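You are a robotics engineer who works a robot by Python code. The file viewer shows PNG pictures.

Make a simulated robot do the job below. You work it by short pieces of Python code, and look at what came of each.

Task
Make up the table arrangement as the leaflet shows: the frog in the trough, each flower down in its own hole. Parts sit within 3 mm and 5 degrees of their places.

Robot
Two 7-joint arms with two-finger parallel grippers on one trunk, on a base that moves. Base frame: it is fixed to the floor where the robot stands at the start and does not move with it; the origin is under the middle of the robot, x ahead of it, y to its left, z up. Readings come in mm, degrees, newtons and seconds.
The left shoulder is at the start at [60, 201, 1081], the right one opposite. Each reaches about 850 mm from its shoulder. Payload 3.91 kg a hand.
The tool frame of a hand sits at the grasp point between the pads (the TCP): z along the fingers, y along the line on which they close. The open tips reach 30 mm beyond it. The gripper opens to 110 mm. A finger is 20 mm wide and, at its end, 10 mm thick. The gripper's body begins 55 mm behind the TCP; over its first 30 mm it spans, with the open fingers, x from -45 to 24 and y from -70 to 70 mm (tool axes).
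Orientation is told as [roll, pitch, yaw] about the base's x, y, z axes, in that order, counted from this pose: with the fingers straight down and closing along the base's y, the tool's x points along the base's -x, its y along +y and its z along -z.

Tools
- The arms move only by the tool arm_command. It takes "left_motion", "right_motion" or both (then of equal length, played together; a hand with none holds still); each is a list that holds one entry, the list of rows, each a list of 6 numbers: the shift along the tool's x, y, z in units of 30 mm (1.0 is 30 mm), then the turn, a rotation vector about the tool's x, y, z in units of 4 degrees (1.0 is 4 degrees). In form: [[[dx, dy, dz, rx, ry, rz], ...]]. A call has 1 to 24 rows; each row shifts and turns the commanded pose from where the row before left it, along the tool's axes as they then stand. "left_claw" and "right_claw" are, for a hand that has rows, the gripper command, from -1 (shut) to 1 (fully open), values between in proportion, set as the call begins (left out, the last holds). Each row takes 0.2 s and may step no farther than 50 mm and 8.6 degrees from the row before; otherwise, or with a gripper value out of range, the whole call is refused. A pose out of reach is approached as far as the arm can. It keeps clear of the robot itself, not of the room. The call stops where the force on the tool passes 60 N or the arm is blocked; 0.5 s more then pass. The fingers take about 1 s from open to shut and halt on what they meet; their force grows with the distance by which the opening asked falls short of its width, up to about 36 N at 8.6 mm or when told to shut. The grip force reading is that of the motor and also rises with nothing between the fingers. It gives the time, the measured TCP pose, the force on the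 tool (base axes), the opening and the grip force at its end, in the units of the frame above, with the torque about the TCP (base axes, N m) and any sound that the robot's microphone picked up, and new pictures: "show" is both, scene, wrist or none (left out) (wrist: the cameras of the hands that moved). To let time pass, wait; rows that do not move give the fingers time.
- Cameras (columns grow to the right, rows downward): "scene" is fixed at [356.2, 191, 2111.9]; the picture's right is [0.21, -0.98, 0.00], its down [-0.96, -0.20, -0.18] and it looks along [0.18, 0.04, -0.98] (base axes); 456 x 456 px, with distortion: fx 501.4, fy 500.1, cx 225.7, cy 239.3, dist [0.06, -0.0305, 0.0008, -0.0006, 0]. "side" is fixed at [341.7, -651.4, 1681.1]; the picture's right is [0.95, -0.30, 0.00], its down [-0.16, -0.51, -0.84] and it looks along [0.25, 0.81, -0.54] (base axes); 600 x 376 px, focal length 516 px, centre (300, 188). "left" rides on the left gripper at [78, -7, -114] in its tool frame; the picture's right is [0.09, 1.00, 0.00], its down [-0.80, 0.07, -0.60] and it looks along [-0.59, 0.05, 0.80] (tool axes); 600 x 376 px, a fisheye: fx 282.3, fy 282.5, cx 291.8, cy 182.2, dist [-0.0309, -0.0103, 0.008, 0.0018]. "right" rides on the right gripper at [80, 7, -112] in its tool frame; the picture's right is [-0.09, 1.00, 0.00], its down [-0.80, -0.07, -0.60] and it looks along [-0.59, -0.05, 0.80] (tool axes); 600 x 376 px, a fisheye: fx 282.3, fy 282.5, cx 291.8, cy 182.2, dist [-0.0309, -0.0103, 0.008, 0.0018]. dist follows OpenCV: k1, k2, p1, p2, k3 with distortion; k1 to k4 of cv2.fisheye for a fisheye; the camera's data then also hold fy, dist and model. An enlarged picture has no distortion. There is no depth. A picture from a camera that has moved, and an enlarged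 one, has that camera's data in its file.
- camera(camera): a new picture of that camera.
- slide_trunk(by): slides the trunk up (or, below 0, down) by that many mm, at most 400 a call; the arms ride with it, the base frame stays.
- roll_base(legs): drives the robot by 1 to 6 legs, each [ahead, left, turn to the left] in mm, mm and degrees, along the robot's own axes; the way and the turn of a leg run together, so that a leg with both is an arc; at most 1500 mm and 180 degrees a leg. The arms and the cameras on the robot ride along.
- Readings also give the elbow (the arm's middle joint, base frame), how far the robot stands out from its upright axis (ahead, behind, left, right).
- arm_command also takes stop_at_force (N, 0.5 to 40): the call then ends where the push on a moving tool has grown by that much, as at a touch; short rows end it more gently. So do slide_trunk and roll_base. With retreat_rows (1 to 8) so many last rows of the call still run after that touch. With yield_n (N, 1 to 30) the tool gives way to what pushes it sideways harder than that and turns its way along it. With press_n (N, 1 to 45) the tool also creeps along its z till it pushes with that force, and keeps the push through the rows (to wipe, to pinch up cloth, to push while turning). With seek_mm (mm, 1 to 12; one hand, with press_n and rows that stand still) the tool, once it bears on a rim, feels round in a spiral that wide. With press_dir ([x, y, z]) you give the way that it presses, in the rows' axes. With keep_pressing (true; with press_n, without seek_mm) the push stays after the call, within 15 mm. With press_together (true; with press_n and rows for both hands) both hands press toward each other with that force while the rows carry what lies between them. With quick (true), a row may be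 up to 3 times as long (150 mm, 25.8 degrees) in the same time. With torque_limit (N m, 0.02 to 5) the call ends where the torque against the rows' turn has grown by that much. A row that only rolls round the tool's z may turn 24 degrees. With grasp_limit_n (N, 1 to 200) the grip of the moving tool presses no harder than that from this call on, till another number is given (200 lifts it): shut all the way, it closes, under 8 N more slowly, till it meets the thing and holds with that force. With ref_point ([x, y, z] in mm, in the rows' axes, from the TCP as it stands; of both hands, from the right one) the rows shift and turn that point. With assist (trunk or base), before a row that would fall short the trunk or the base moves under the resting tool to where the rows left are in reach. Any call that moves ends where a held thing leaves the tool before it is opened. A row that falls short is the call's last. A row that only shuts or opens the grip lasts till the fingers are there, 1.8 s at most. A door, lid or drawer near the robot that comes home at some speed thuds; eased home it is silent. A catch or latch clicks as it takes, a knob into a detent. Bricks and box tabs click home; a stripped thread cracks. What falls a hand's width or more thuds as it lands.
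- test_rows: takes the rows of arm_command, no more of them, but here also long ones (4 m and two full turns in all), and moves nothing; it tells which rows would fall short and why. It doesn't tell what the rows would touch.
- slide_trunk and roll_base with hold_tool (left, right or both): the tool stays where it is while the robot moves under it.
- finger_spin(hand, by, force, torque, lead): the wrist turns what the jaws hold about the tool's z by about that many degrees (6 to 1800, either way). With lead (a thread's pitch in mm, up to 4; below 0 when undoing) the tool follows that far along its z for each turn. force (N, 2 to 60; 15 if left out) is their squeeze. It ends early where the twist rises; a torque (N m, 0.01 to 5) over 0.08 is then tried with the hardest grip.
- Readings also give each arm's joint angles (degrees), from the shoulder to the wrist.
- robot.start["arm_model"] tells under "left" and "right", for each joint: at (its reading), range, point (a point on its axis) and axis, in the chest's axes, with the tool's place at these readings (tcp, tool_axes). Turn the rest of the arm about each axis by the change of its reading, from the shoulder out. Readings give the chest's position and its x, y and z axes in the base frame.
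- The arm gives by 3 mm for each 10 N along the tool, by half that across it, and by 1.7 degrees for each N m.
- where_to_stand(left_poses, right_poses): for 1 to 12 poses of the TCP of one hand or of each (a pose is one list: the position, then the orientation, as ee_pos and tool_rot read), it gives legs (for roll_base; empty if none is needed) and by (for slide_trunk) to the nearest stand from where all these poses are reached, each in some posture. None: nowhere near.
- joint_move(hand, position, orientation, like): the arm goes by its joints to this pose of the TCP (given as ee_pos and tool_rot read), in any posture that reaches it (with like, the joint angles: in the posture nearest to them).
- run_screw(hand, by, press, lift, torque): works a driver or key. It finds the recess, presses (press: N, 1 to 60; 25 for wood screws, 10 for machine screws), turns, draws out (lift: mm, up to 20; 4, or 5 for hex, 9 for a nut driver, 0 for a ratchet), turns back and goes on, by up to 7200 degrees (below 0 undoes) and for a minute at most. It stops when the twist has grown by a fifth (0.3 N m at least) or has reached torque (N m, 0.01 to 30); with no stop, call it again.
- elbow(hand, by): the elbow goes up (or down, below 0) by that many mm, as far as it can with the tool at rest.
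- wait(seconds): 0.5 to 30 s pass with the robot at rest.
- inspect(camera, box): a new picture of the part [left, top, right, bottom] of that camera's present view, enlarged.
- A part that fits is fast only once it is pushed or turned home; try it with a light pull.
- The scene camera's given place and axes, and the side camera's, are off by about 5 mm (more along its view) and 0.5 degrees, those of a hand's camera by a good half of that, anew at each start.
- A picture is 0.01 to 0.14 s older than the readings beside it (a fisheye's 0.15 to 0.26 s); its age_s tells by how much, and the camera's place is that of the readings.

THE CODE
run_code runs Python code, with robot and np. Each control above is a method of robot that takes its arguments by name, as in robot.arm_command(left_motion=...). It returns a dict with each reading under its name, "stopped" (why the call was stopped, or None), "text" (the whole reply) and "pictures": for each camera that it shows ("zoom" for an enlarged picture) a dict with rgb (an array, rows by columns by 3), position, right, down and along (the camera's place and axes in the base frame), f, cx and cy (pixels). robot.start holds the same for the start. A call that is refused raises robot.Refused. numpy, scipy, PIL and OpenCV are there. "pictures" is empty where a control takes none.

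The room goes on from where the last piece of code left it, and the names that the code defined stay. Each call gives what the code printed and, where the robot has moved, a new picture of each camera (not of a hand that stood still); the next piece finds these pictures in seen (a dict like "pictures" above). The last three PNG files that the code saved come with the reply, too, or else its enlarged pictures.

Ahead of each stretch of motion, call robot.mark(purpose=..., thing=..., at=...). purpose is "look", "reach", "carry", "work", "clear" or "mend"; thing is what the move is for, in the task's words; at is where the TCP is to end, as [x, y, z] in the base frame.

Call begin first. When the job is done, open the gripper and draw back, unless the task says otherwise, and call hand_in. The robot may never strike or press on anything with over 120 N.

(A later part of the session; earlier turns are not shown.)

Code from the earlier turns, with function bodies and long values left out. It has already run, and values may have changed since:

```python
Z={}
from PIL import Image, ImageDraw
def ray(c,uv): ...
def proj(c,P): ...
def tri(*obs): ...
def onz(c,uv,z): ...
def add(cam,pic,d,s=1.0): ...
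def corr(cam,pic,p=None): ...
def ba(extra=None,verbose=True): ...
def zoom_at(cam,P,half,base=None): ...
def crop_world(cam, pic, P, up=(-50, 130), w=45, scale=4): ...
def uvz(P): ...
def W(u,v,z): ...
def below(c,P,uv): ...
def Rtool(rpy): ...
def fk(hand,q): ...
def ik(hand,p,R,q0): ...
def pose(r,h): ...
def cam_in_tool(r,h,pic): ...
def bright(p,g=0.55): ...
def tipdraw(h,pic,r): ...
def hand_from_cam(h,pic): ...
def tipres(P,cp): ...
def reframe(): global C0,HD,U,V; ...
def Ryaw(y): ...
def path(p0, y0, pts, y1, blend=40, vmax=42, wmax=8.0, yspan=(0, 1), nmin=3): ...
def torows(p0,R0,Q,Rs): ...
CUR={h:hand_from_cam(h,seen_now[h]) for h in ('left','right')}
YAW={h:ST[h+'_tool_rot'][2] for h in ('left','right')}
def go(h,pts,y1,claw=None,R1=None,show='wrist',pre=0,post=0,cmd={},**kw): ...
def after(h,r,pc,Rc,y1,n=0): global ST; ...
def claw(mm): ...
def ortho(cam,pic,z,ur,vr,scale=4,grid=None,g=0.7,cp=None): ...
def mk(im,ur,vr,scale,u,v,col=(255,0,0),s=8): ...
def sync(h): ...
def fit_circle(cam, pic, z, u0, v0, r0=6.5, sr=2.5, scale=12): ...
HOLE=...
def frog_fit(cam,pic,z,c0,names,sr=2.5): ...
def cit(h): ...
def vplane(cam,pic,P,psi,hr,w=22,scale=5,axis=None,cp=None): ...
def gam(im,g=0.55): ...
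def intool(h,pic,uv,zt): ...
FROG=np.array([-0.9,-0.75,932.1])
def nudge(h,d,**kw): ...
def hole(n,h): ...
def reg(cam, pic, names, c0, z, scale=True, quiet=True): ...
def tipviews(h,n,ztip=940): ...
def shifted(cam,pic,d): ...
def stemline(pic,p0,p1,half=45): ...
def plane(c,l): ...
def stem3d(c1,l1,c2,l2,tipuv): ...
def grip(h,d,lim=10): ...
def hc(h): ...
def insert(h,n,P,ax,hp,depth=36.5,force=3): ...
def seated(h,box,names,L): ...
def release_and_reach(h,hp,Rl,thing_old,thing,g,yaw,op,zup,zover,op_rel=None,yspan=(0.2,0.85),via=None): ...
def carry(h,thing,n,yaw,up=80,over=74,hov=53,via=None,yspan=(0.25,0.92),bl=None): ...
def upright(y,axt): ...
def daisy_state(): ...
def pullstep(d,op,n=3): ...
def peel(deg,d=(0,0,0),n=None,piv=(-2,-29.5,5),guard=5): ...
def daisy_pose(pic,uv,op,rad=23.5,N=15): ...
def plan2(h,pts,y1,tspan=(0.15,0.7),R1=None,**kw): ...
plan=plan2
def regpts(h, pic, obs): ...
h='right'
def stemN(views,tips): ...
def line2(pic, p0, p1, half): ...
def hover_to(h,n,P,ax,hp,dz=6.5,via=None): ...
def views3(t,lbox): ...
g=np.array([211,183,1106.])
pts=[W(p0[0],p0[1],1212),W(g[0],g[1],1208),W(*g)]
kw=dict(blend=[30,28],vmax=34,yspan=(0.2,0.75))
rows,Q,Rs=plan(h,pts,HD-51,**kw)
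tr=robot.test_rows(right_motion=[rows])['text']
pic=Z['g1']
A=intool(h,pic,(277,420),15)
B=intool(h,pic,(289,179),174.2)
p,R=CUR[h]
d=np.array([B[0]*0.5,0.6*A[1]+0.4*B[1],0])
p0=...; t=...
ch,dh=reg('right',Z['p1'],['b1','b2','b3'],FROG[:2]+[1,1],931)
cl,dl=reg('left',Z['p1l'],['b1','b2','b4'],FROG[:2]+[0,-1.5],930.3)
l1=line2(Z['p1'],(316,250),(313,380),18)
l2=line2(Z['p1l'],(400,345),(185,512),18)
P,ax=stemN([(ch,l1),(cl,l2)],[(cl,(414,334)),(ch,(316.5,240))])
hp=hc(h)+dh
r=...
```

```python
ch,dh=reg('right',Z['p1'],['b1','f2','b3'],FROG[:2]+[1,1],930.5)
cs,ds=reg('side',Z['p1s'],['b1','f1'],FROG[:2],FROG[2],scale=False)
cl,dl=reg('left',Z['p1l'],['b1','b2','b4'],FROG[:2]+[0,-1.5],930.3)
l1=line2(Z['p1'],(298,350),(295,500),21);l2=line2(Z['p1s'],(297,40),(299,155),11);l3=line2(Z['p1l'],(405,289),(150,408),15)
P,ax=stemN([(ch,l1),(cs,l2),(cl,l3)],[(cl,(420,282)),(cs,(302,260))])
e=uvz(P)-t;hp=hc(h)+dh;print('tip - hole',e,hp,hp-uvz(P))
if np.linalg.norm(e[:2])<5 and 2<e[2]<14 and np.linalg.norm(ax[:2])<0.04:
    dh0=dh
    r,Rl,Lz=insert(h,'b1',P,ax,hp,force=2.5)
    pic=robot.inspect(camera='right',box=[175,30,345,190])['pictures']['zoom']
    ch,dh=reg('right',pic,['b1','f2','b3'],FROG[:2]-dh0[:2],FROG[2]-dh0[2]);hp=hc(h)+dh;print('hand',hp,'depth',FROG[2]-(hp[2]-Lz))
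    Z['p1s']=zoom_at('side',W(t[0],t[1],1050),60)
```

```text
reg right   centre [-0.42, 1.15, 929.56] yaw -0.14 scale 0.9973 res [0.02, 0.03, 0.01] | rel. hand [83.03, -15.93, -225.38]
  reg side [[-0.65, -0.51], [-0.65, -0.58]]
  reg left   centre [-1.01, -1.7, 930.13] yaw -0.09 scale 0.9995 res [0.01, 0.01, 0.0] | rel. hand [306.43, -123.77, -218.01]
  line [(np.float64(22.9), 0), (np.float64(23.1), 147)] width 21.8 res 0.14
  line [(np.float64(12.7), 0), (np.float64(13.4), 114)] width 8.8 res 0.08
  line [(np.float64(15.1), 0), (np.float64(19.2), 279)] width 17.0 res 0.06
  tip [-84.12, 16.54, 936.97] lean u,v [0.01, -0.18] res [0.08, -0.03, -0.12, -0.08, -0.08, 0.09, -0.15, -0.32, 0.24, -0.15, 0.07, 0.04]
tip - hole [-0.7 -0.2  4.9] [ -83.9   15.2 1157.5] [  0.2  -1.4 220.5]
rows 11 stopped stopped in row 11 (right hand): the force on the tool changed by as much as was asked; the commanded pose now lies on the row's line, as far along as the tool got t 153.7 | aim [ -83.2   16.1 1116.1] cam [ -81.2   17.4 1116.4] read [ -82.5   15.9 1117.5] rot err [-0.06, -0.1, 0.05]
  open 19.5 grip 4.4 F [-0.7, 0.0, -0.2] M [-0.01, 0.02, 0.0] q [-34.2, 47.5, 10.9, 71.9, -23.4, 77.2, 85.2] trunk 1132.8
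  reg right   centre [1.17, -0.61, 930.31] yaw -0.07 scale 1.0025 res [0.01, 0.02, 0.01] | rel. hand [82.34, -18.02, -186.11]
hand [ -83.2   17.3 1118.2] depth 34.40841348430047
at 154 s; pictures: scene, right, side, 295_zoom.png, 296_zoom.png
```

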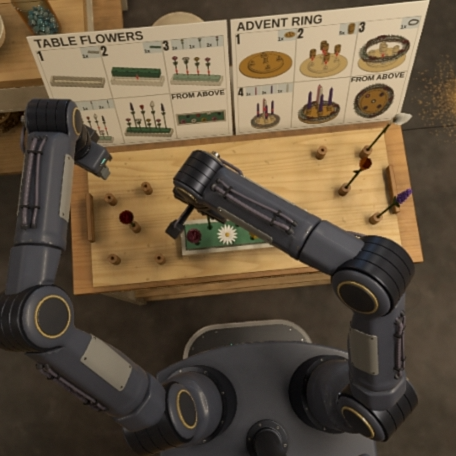

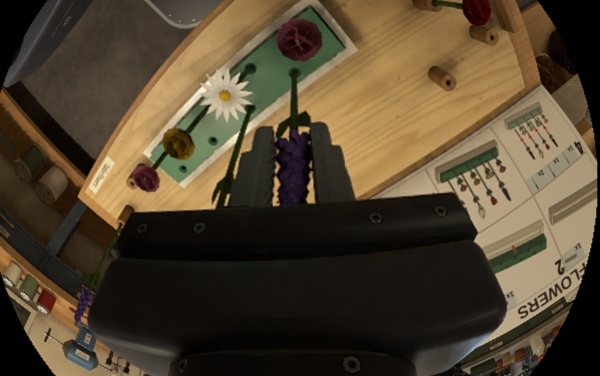

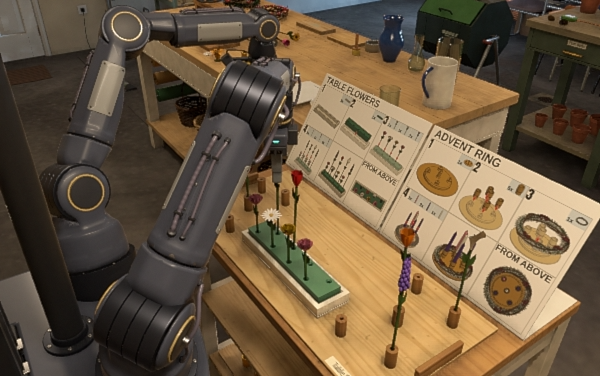

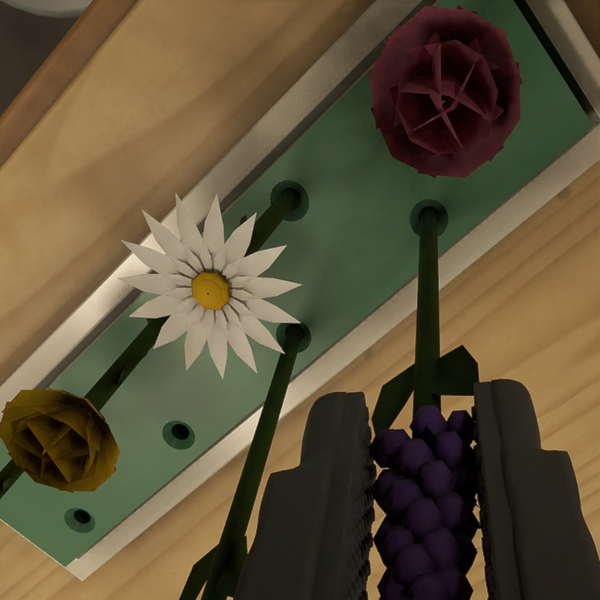

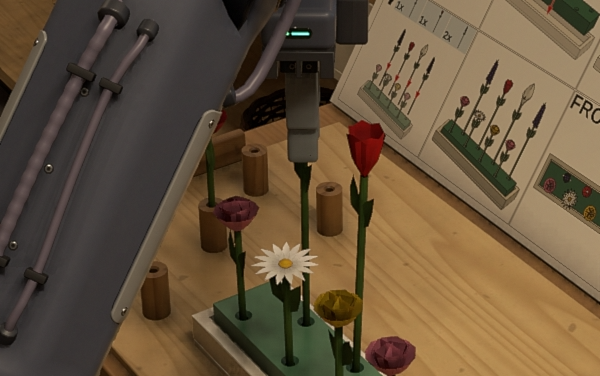

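```python
CUR[h]=(W(*hp),Rl)
robot.mark(purpose='clear',thing='lavender',at=W(hp[0],hp[1],1205).tolist())
r=robot.arm_command(right_motion=[[[0.]*6]*4],right_claw=claw(44),show='wrist');after(h,r,*CUR[h],YAW[h]);print(r['right_mean force'])
Z['g2']=robot.inspect(camera='right',box=[215,30,375,215])['pictures']['zoom']
Z['cal_sc']=zoom_at('scene',W(333,168,1115),20);Z['cal_sd']=zoom_at('side',W(333,168,1115),20)
Image.fromarray(np.hstack([Z['g2']['rgb'][144:],gam(Z['cal_sc']['rgb'],.7),np.vstack([gam(Z['cal_sd']['rgb'],.7),np.zeros((80,600,3),np.uint8)])])).save('a.png')
```

```text
rows 0 stopped None t 155.1 | aim [ -83.2   17.3 1118.2] cam [ -81.4   17.5 1116.7] read [ -82.7   15.9 1117.8] rot err [-0.13, -0.06, 0.05]
  open 43.5 grip 0.0 F [0.2, 0.4, -0.1] M [0.02, -0.01, -0.01] q [-34.2, 47.6, 10.9, 71.8, -23.4, 77.3, 85.2] trunk 1132.9
[-0.04, 0.12, -0.16]
at 155 s; pictures: scene, right, side, a.png
```

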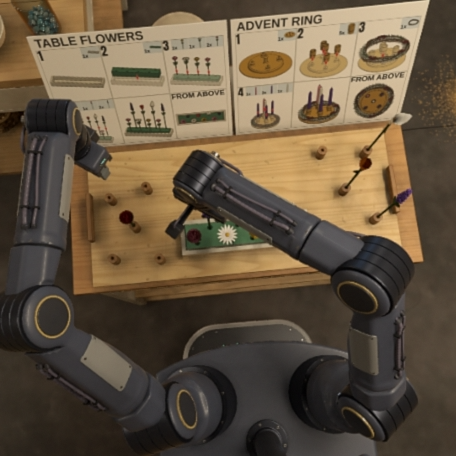

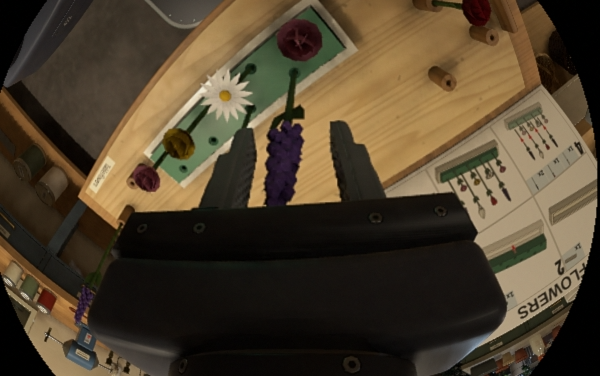

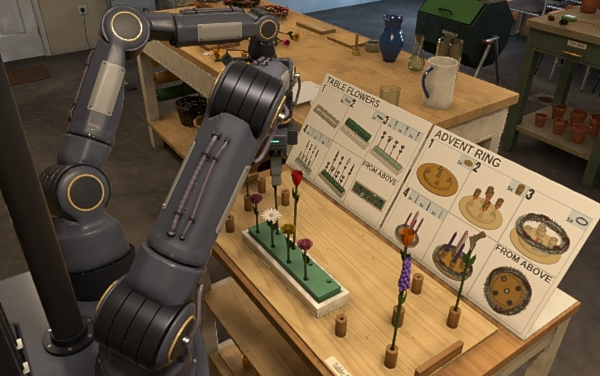

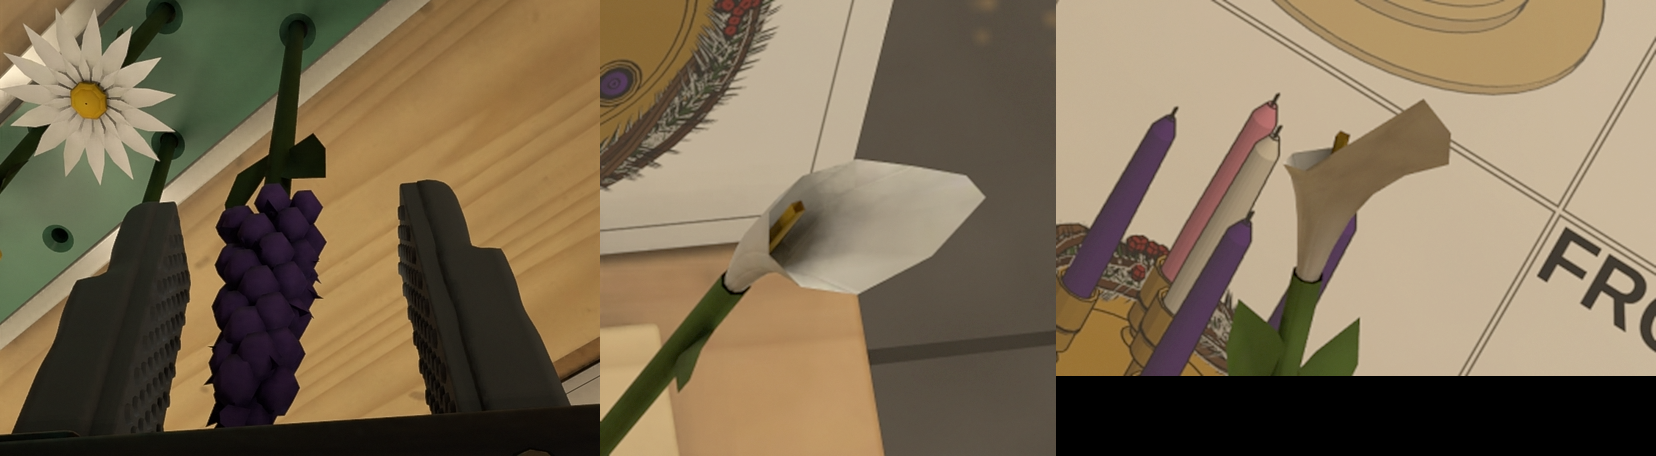

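```python
ca,cb=corr('scene',Z['cal_sc']),corr('side',Z['cal_sd'])
for n,a,b in [('base',(137,285),(253,277)),('spadix',(200,207),(288,134)),('tip',(386,197),(395,134)),('far1',(366,175),(368,99)),('tip2',(386,197),(394,164)),('near1',(332,256),(394,164)),('near1b',(332,256),(348,174)),('near2',(255,294),(313,197)),('near2b',(255,294),(270,175)),('far2',(255,159),(300,140)),('low',(170,245),(230,166))]:
    p,e=tri((ca,a),(cb,b));print(n,uvz(p),e)
# where the scene's widest vertices fall in the side view, by height
for a in [(255,294),(255,159),(200,287),(212,173),(332,256)]:
    print(a,[(z,proj(cb,onz(ca,a,z))[0].round().tolist(),uvz(onz(ca,a,z))[:2].round().tolist()) for z in (1110,1120,1130,1140)])
```

```text
base [ 324.4  172.4 1086.7] [0.3 0.3]
spadix [ 325.   172.1 1121.8] [0.2 0.2]
tip [ 351.   163.  1141.9] [0.8 0.8]
far1 [ 345.   164.1 1146.5] [0.8 0.8]
tip2 [ 352.6  164.3 1136.1] [0.4 0.4]
near1 [ 347.9  162.1 1131. ] [6.2 6.2]
near1b [ 345.2  158.7 1130.3] [2.1 2.1]
near2 [ 336.7  159.7 1117.9] [4.3 4.3]
near2b [ 332.5  155.  1123.8] [1.6 1.6]
far2 [ 331.3  173.9 1126. ] [4.9 4.9]
low [ 319.9  166.6 1114.3] [1.8 1.8]
(255, 294) [(1110, [280.0, 241.0], [337.0, 159.0]), (1120, [259.0, 195.0], [333.0, 155.0]), (1130, [238.0, 149.0], [329.0, 151.0]), (1140, [216.0, 103.0], [325.0, 147.0])]
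(255, 159) [(1110, [390.0, 203.0], [341.0, 185.0]), (1120, [368.0, 158.0], [337.0, 181.0]), (1130, [347.0, 112.0], [333.0, 177.0]), (1140, [325.0, 66.0], [329.0, 173.0])]
(200, 287) [(1110, [246.0, 209.0], [327.0, 161.0]), (1120, [226.0, 164.0], [323.0, 157.0]), (1130, [205.0, 119.0], [319.0, 153.0]), (1140, [184.0, 73.0], [315.0, 149.0])]
(212, 173) [(1110, [347.0, 184.0], [333.0, 183.0]), (1120, [326.0, 139.0], [329.0, 179.0]), (1130, [305.0, 94.0], [325.0, 175.0]), (1140, [283.0, 48.0], [321.0, 171.0])]
(332, 256) [(1110, [368.0, 272.0], [352.0, 165.0]), (1120, [346.0, 226.0], [348.0, 161.0]), (1130, [324.0, 180.0], [344.0, 157.0]), (1140, [302.0, 132.0], [340.0, 153.0])]
at 155 s; pictures: none, as the robot has not moved
```

```python
g=np.array([332.3,170.5,1130.]);p0=uvz(CUR[h][0])
pts=[W(p0[0],p0[1],1232),W(g[0],g[1],1205),W(*g)];kw=dict(blend=[28,28],vmax=36,yspan=(0.22,0.78))
rows,Q,Rs=plan(h,pts,HD-103,**kw);tr=robot.test_rows(right_motion=[rows])['text'];print(len(rows),tr)
print(np.array([uvz(q) for q in Q]))
if tr.startswith('every row'):
    robot.mark(purpose='reach',thing='calla',at=W(*g).tolist())
    r=go(h,pts,HD-103,claw=claw(50),**kw)
    Z['g1']=robot.inspect(camera='right',box=[215,30,375,225])['pictures']['zoom']
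    Z['g1s']=zoom_at('side',W(g[0],g[1],1115),30)
```

```text
22 every row is in reach
[[ -83.2   17.3 1121.9]
 [ -83.2   17.3 1132.9]
 [ -83.2   17.3 1151.3]
 [ -83.2   17.3 1177.1]
 [ -82.9   17.4 1210.1]
 [ -59.8   25.9 1230.4]
 [ -26.4   38.2 1228.3]
 [   7.    50.5 1226.1]
 [  40.3   62.8 1224. ]
 [  73.7   75.1 1221.8]
 [ 107.1   87.4 1219.6]
 [ 140.4   99.7 1217.5]
 [ 173.8  112.  1215.3]
 [ 207.2  124.4 1213.1]
 [ 240.5  136.7 1211. ]
 [ 273.9  149.  1208.8]
 [ 307.2  161.3 1206.6]
 [ 330.8  169.9 1188.7]
 [ 332.3  170.5 1163.1]
 [ 332.3  170.5 1144.7]
 [ 332.3  170.5 1133.7]
 [ 332.3  170.5 1130. ]]
rows 22 stopped None t 160.7 | aim [ 332.3  170.5 1130. ] cam [ 332.7  171.9 1130.7] read [ 332.4  172.  1133.1] rot err [-0.13, -0.31, 0.26]
  open 50.1 grip 0.1 F [0.2, -0.5, 0.0] M [0.0, 0.01, 0.02] q [1.8, 46.3, -7.3, 43.5, -14.9, 87.6, 95.4] trunk 1134.0
at 161 s; pictures: scene, right, side, 305_zoom.png, 306_zoom.png
```

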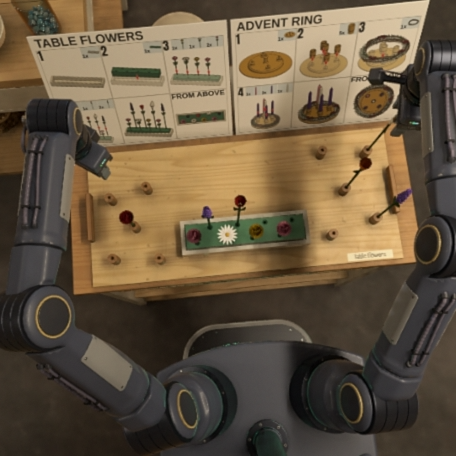

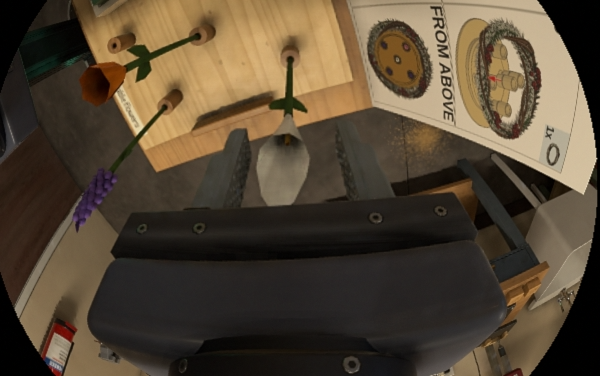

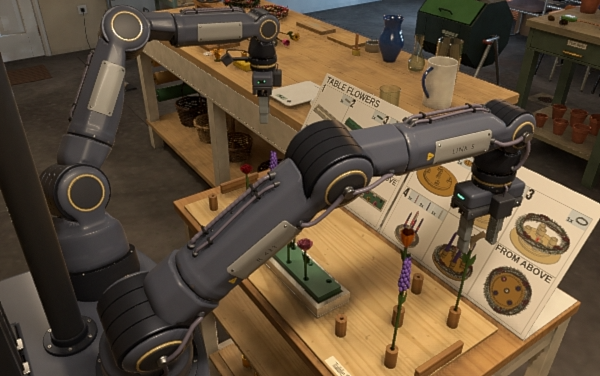

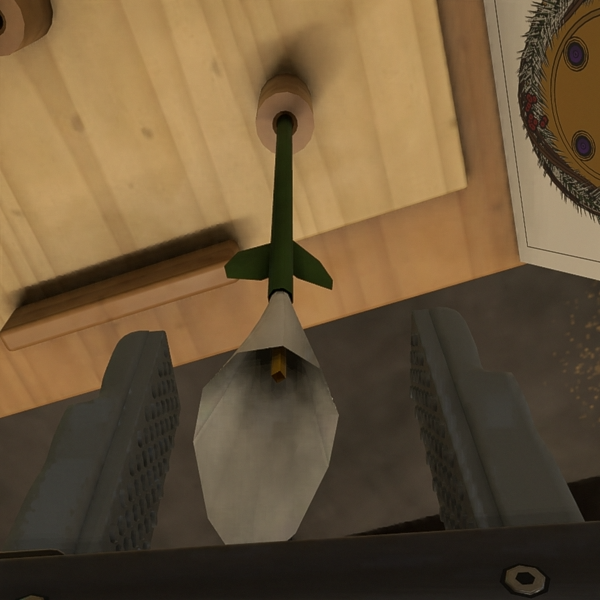

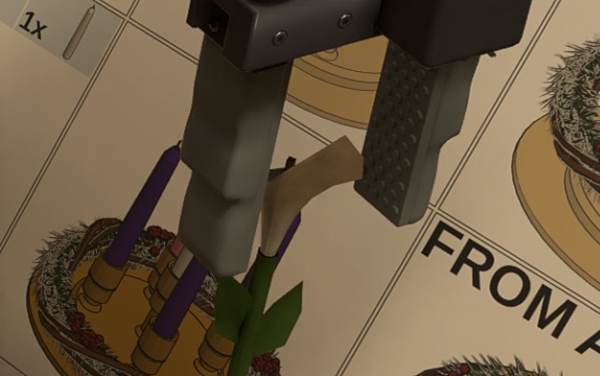

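```python
pic=Z['g1']
for z in (8,12,16): print(z,intool(h,pic,(194,441),z),intool(h,pic,(339,414),z))
print('spadix',intool(h,pic,(279,375),10),'base',intool(h,pic,(280,295),45),'holder',intool(h,pic,(285,123),201))
A=0.5*(intool(h,pic,(194,441),12)+intool(h,pic,(339,414),12))
p,R=CUR[h];d=np.array([1.0,A[1]+0.3,0]);print(d)
r=go(h,[p+R@d],YAW[h],claw=-1,nmin=2,post=1,cmd=dict(grasp_limit_n=6),show='none')
if r[h+'_grasp_force']<4:
    r=robot.arm_command(right_motion=[[[0.]*6]],right_claw=-1,show='wrist');after(h,r,*CUR[h],YAW[h])
Z['g2']=robot.inspect(camera='right',box=[215,30,375,225])['pictures']['zoom']
Z['g2s']=zoom_at('side',W(g[0],g[1],1115),30)
```

```text
8 [ -4.  -19.6   8. ] [-0.2  9.1  8. ]
12 [ -6.6 -20.4  12. ] [-2.7  9.2 12. ]
16 [ -9.2 -21.2  16. ] [-5.2  9.3 16. ]
spadix [ 8.1 -1.7 10. ] base [ 9.1 -1.8 45. ] holder [ 12.7  -1.1 201. ]
[ 1.  -5.3  0. ]
rows 3 stopped None t 162.4 | aim [ 330.1  165.6 1130. ] cam [ 330.2  166.2 1131.6] read [ 330.4  165.7 1132.4] rot err [-0.19, -0.4, 0.35]
  open 33.3 grip 0.0 F [-0.4, 0.8, 0.2] M [0.0, 0.01, -0.01] q [1.4, 45.1, -7.4, 45.9, -15.0, 86.6, 95.9] trunk 1134.0
rows 0 stopped None t 163.1 | aim [ 330.1  165.6 1130. ] cam [ 330.7  166.7 1131.9] read [ 330.1  165.5 1132.9] rot err [-0.33, -0.1, 0.28]
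  open 27.8 grip 9.7 F [0.0, 0.5, -0.6] M [-0.03, 0.0, 0.03] q [1.4, 45.3, -7.4, 45.6, -15.0, 87.0, 95.9] trunk 1134.0
at 163 s; pictures: scene, right, side, 311_zoom.png, 312_zoom.png
```

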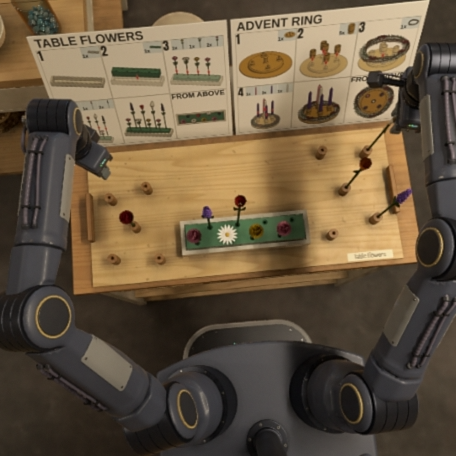

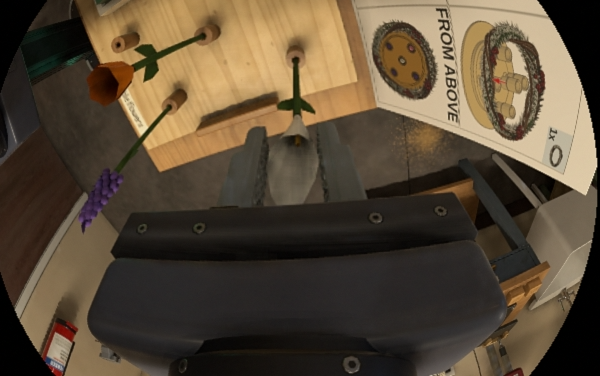

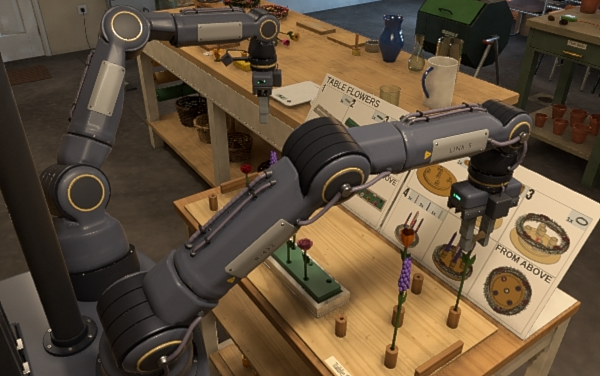

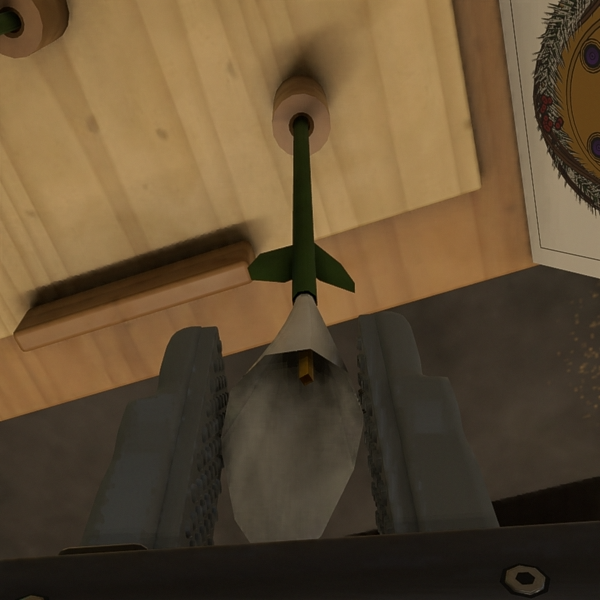

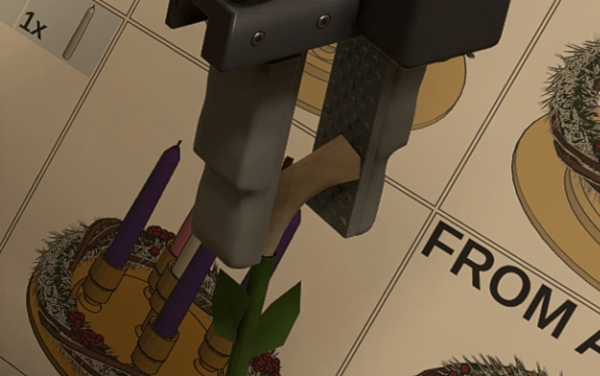

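```python
p0=uvz(CUR[h][0]);zg=p0[2];t=np.r_[FROG[:2]+HOLE['b3'],FROG[2]]
pts=[W(p0[0],p0[1],zg+78),W(170,158,zg+76),W(54,76,zg+72)];kw=dict(blend=[22,60],vmax=26,wmax=8.2,yspan=(0.2,1))
rows,Q,Rs=plan(h,pts,HD+18,**kw);print(len(rows));tr=robot.test_rows(right_motion=[rows])['text'];print(tr)
if tr.startswith('every row'):
    robot.mark(purpose='carry',thing='calla',at=W(t[0],t[1]+12,zg+12).tolist())
    r=go(h,pts,HD+18,**kw)
    Z['p1']=robot.inspect(camera='right',box=[215,0,385,180])['pictures']['zoom']
    Z['p1s']=zoom_at('side',W(54,55,1010),60)
    Z['p1l']=robot.inspect(camera='left',box=[35,70,150,200])['pictures']['zoom']
```

```text
21
every row is in reach
rows 21 stopped None t 167.9 | aim [  54.   76. 1202.] cam [  54.3   77.9 1202.9] read [  53.8   76.8 1203.7] rot err [-0.11, -0.05, 0.0]
  open 27.8 grip 7.6 F [-0.3, 0.1, 0.5] M [0.01, -0.03, -0.02] q [-19.2, 38.7, 15.6, 62.9, -26.7, 90.7, 15.9] trunk 1133.9
at 168 s; pictures: scene, right, side, 316_zoom.png, 317_zoom.png, 318_zoom.png
```

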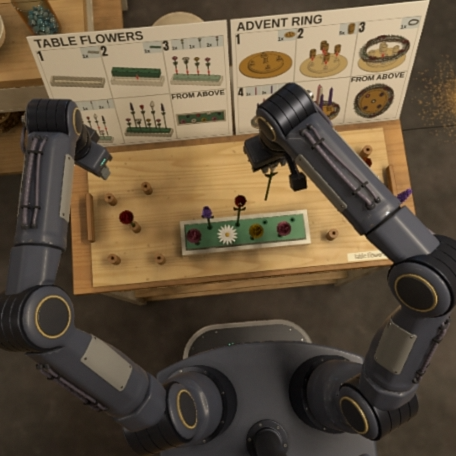

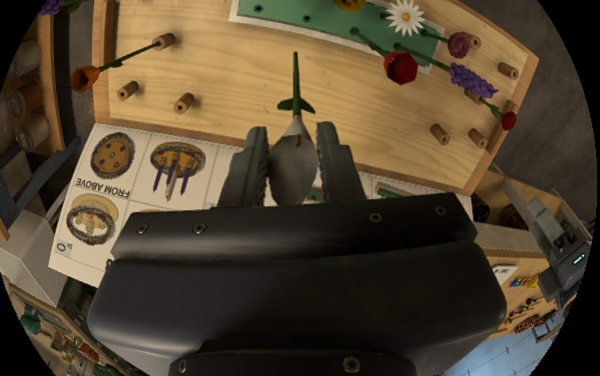

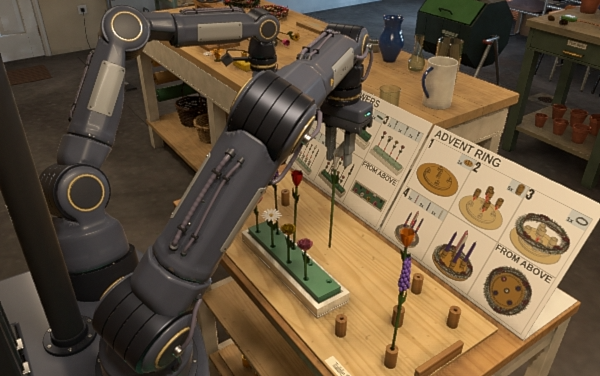

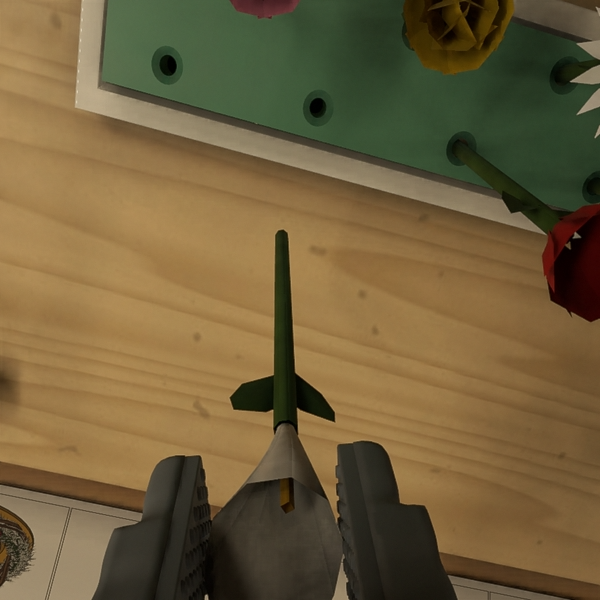

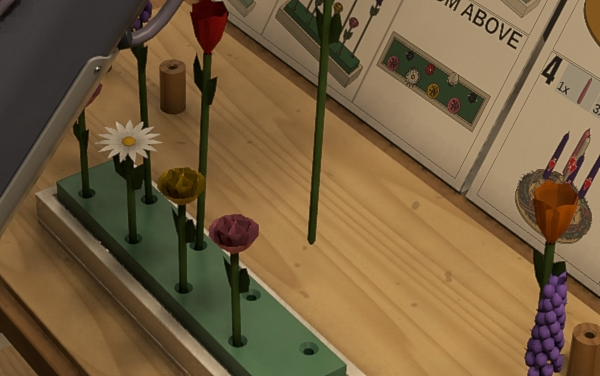

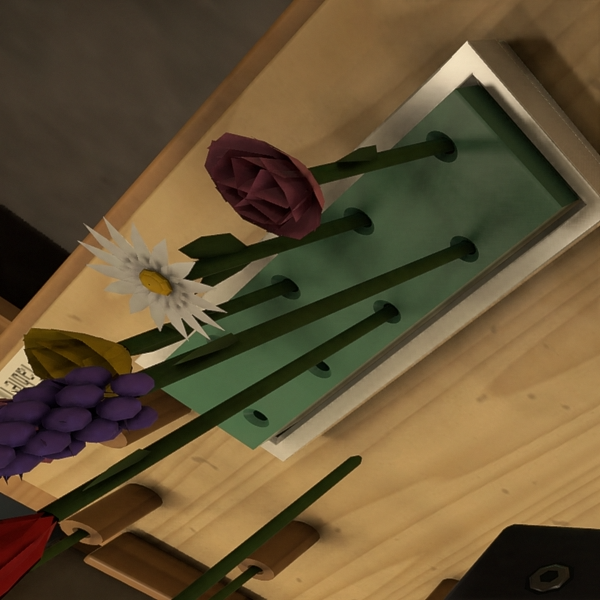

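```python
ch,dh=reg('right',Z['p1'],['b2','b3','b4'],FROG[:2]+[1,1],931)
cs,ds=reg('side',Z['p1s'],['b4','b3'],FROG[:2],FROG[2],scale=False)
cl,dl=reg('left',Z['p1l'],['b1','b2','b4'],FROG[:2]+[0,-1.5],930.3)
l1=line2(Z['p1'],(282,243),(284,365),18);l2=line2(Z['p1s'],(322,100),(312,234),10);l3=line2(Z['p1l'],(348,468),(195,588),14)
P,ax=stemN([(ch,l1),(cs,l2),(cl,l3)],[(cs,(311.5,243)),(cl,(359,459))])
hp=hc(h)+dh;print(hp,hp-uvz(P))
if np.linalg.norm(ax[:2])<0.07 and 950<P[2]<968:
    r=hover_to(h,'b3',P,ax,hp)
    views3(t,[35,70,150,200])
```

```text
reg right   centre [-1.1, 0.23, 930.57] yaw -0.09 scale 0.9989 res [0.01, 0.03, 0.01] | rel. hand [-55.4, -77.71, -272.32]
  reg side [[-0.75, -0.71], [-0.59, -0.62]]
  reg left   centre [0.34, -0.45, 929.62] yaw 0.05 scale 0.9979 res [0.01, 0.01, 0.0] | rel. hand [305.96, -122.78, -217.91]
  line [(np.float64(19.4), 0), (np.float64(19.2), 120)] width 14.9 res 0.11
  line [(np.float64(10.9), 0), (np.float64(11.5), 132)] width 6.5 res 0.06
  line [(np.float64(14.2), 0), (np.float64(17.8), 192)] width 12.2 res 0.15
  tip [53.76, 64.41, 959.86] lean u,v [-0.1, 1.42] res [0.09, -0.04, -0.04, -0.06, -0.17, 0.04, -0.14, -0.07, -0.14, -0.02, -0.23, 0.28]
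[  54.5   77.  1204.4] [  0.7  12.5 244.6]
rows 6 stopped None t 169.6 | aim [  49.8   23.2 1183.4] cam [  48.9   21.4 1181.3] read [  47.9   21.2 1180.4] rot err [0.13, -0.05, -0.07]
  open 27.8 grip 7.5 F [-0.8, -0.3, 0.6] M [-0.01, -0.04, -0.03] q [-19.9, 30.5, 16.2, 80.8, -25.8, 81.3, 22.1] trunk 1133.9
at 170 s; pictures: scene, right, side, 321_zoom.png, 322_zoom.png, 323_zoom.png
```

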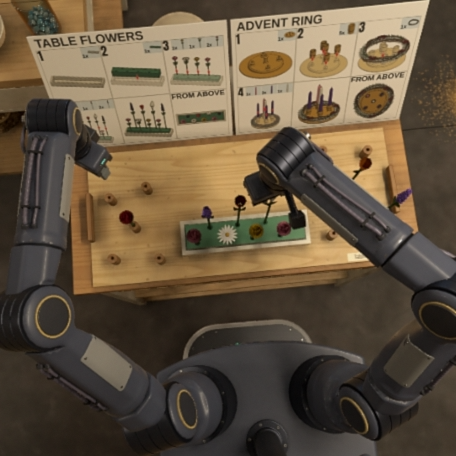

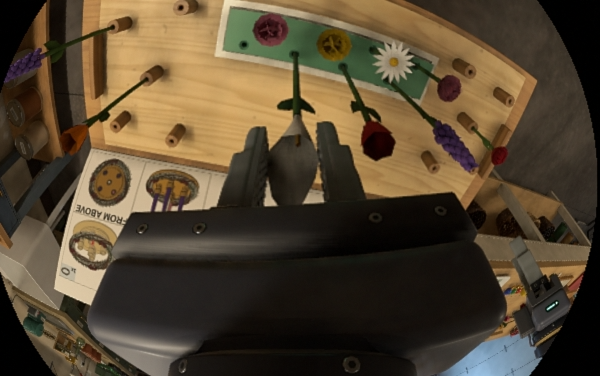

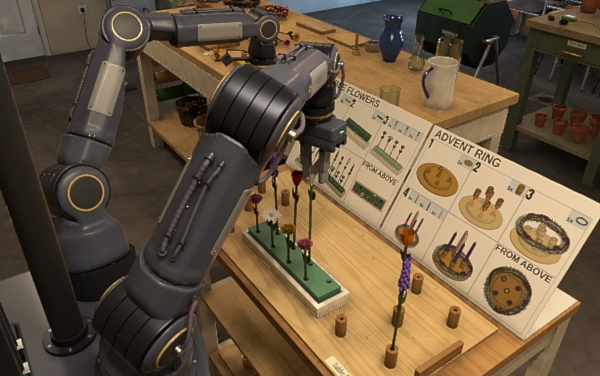

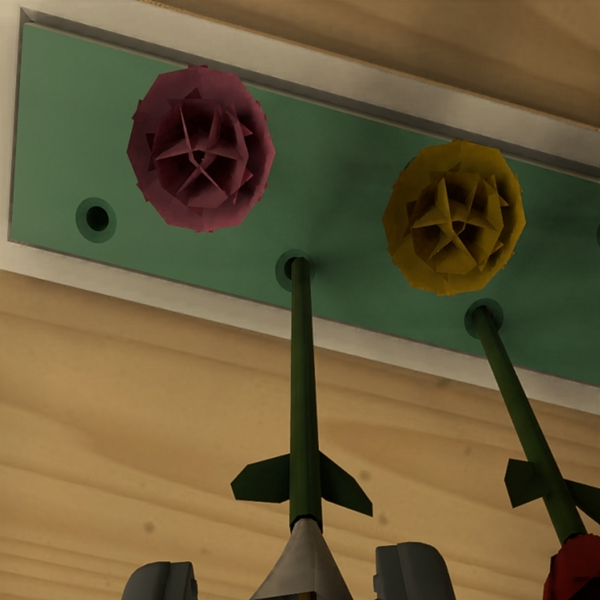

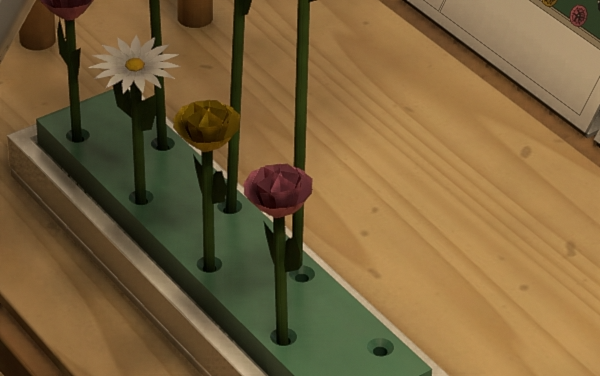

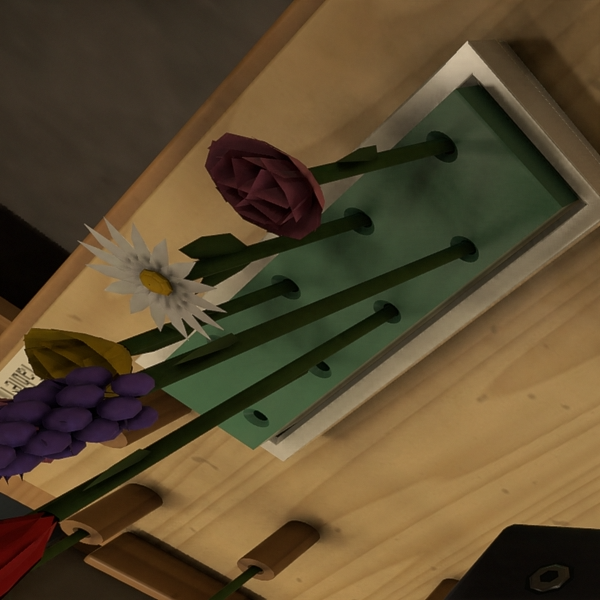

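```python
ch,dh=reg('right',Z['p1'],['b2','b3','b4'],FROG[:2]+[0,0],930.5)
cs,ds=reg('side',Z['p1s'],['b4','b3'],FROG[:2],FROG[2],scale=False)
l1=line2(Z['p1'],(301,295),(305,440),21);l2=line2(Z['p1s'],(303,20),(300,155),11)
hp=hc(h)+dh
P,ax=stemN([(ch,l1),(cs,l2)],[(ch,(300.5,264)),(cs,(297.5,268))])
e=uvz(P)-t;print('tip - hole',e,hp,hp-uvz(P))
if np.linalg.norm(e[:2])<5 and 1<e[2]<14 and np.linalg.norm(ax[:2])<0.04:
    dh0=dh
    r,Rl,Lz=insert(h,'b3',P,ax,hp,force=2.5)
    pic=robot.inspect(camera='right',box=[220,10,390,190])['pictures']['zoom']
    ch,dh=reg('right',pic,['b2','b3','b4'],FROG[:2]-dh0[:2],FROG[2]-dh0[2]);hp=hc(h)+dh;print('hand',hp,'depth',FROG[2]-(hp[2]-Lz))
    Z['p1s']=zoom_at('side',W(t[0],t[1],1050),66)
```

```text
reg right   centre [-1.22, 0.99, 931.66] yaw -0.05 scale 1.0032 res [0.02, 0.04, 0.02] | rel. hand [-50.15, -20.46, -249.61]
  reg side [[-0.56, -0.78], [-0.59, -0.77]]
  line [(np.float64(22.8), 0), (np.float64(21.2), 144)] width 21.6 res 0.12
  line [(np.float64(13.3), 0), (np.float64(12.4), 132)] width 9.7 res 0.08
  tip [47.41, 14.15, 935.87] lean u,v [-0.03, 0.48] res [0.09, 0.0, 0.0, 0.0, -0.08, 0.26, 0.02, -0.01, -0.24, -0.27]
tip - hole [-1.2 -2.6  3.8] [  49.2   19.7 1181.7] [  1.8   5.6 245.8]
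rows 11 stopped stopped in row 11 (right hand): the force on the tool changed by as much as was asked; the commanded pose now lies on the row's line, as far along as the tool got t 172.5 | aim [  50.6   20.2 1141.5] cam [  52.3   22.5 1143.8] read [  50.6   22.2 1144.3] rot err [-0.19, -0.1, -0.13]
  open 27.8 grip 7.9 F [-0.4, 0.4, 0.1] M [0.08, 0.0, -0.02] q [-17.5, 31.7, 17.0, 85.7, -27.7, 75.2, 23.6] trunk 1133.7
  reg right   centre [0.56, -0.42, 930.34] yaw -0.17 scale 0.996 res [0.01, 0.01, 0.01] | rel. hand [-51.75, -22.97, -213.42]
hand [  50.9   22.2 1145.5] depth 32.457933646611195
at 173 s; pictures: scene, right, side, 326_zoom.png, 327_zoom.png
```

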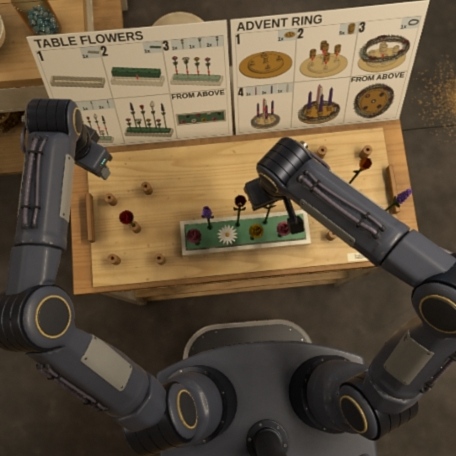

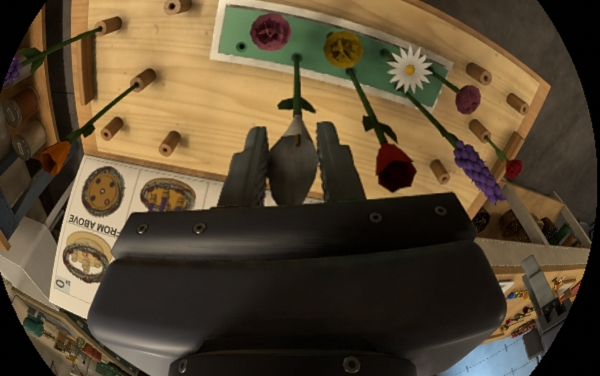

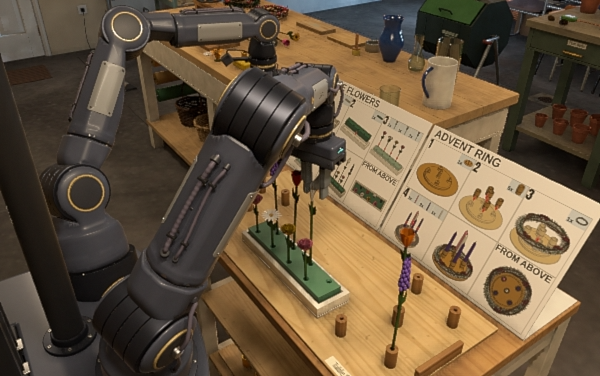

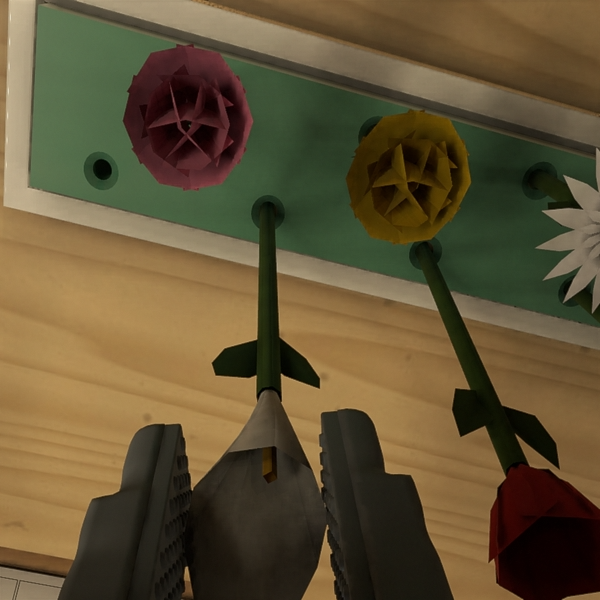

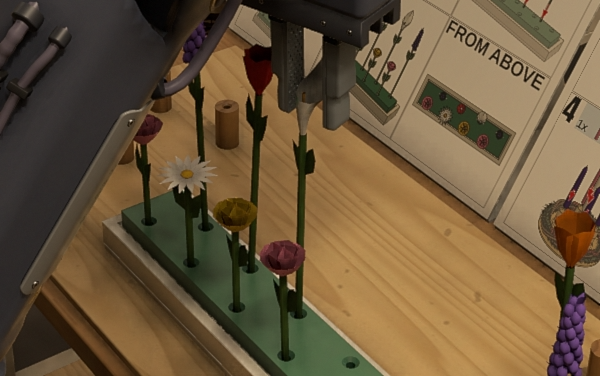

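```python
CUR[h]=(W(*hp),Rl)
robot.mark(purpose='clear',thing='calla',at=W(hp[0],hp[1],1215).tolist())
r=robot.arm_command(right_motion=[[[0.]*6]*4],right_claw=claw(48),show='wrist');after(h,r,*CUR[h],YAW[h]);print(r['right_mean force'])
Z['g2']=robot.inspect(camera='right',box=[215,30,415,215])['pictures']['zoom']
```

```text
rows 0 stopped None t 174.1 | aim [  50.9   22.2 1145.5] cam [  52.5   22.6 1144.2] read [  50.7   22.2 1144.7] rot err [-0.25, -0.06, -0.13]
  open 47.8 grip 0.0 F [0.4, -0.7, 0.2] M [-0.03, -0.01, 0.0] q [-17.5, 31.7, 17.0, 85.6, -27.7, 75.4, 23.5] trunk 1133.8
[-0.14, 0.2, 0.18]
at 174 s; pictures: scene, right, side, 330_zoom.png
```

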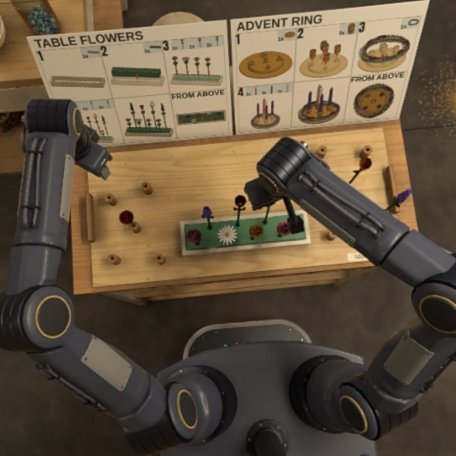

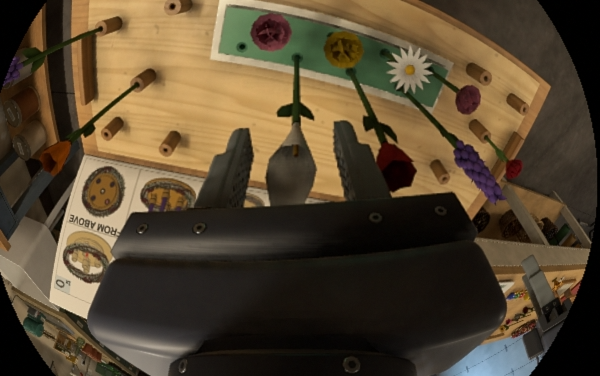

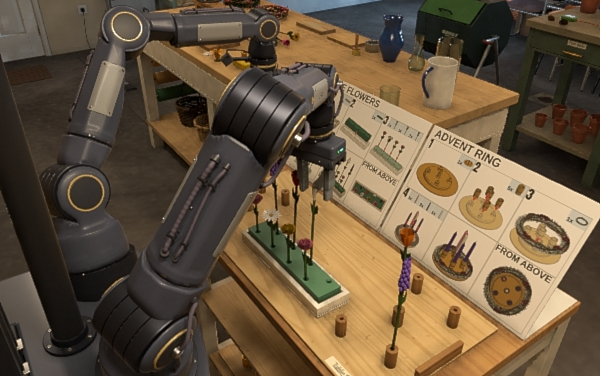

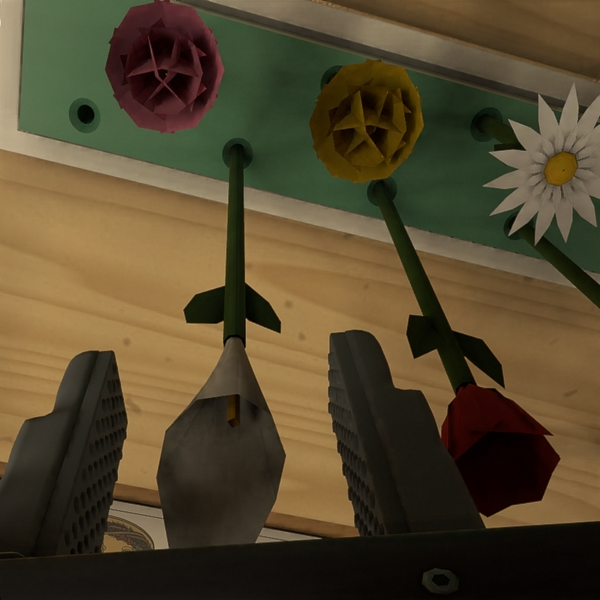

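```python
g=np.array([320.3,5.8,1106.]);p0=uvz(CUR[h][0])
pts=[W(p0[0],p0[1],1232),W(g[0],g[1],1212),W(*g)];kw=dict(blend=[28,28],vmax=36,yspan=(0.25,0.7))
rows,Q,Rs=plan(h,pts,HD+54,**kw);tr=robot.test_rows(right_motion=[rows])['text'];print(len(rows),tr)
if tr.startswith('every row'):
    robot.mark(purpose='reach',thing='lavender',at=W(*g).tolist())
    r=go(h,pts,HD+54,**kw)
    Z['g1']=robot.inspect(camera='right',box=[215,30,375,225])['pictures']['zoom']
    Z['g1s']=zoom_at('side',W(g[0],g[1],1080),55)
```

```text
16 every row is in reach
rows 16 stopped None t 178.2 | aim [ 320.3    5.8 1106. ] cam [ 320.4    8.6 1106.5] read [ 320.4    8.5 1107.2] rot err [0.09, -0.12, 0.02]
  open 47.8 grip 0.0 F [0.5, 0.0, -0.7] M [-0.01, 0.0, 0.01] q [15.3, 18.2, 11.0, 93.3, -25.2, 68.7, -50.5] trunk 1133.1
at 178 s; pictures: scene, right, side, 334_zoom.png, 335_zoom.png
```

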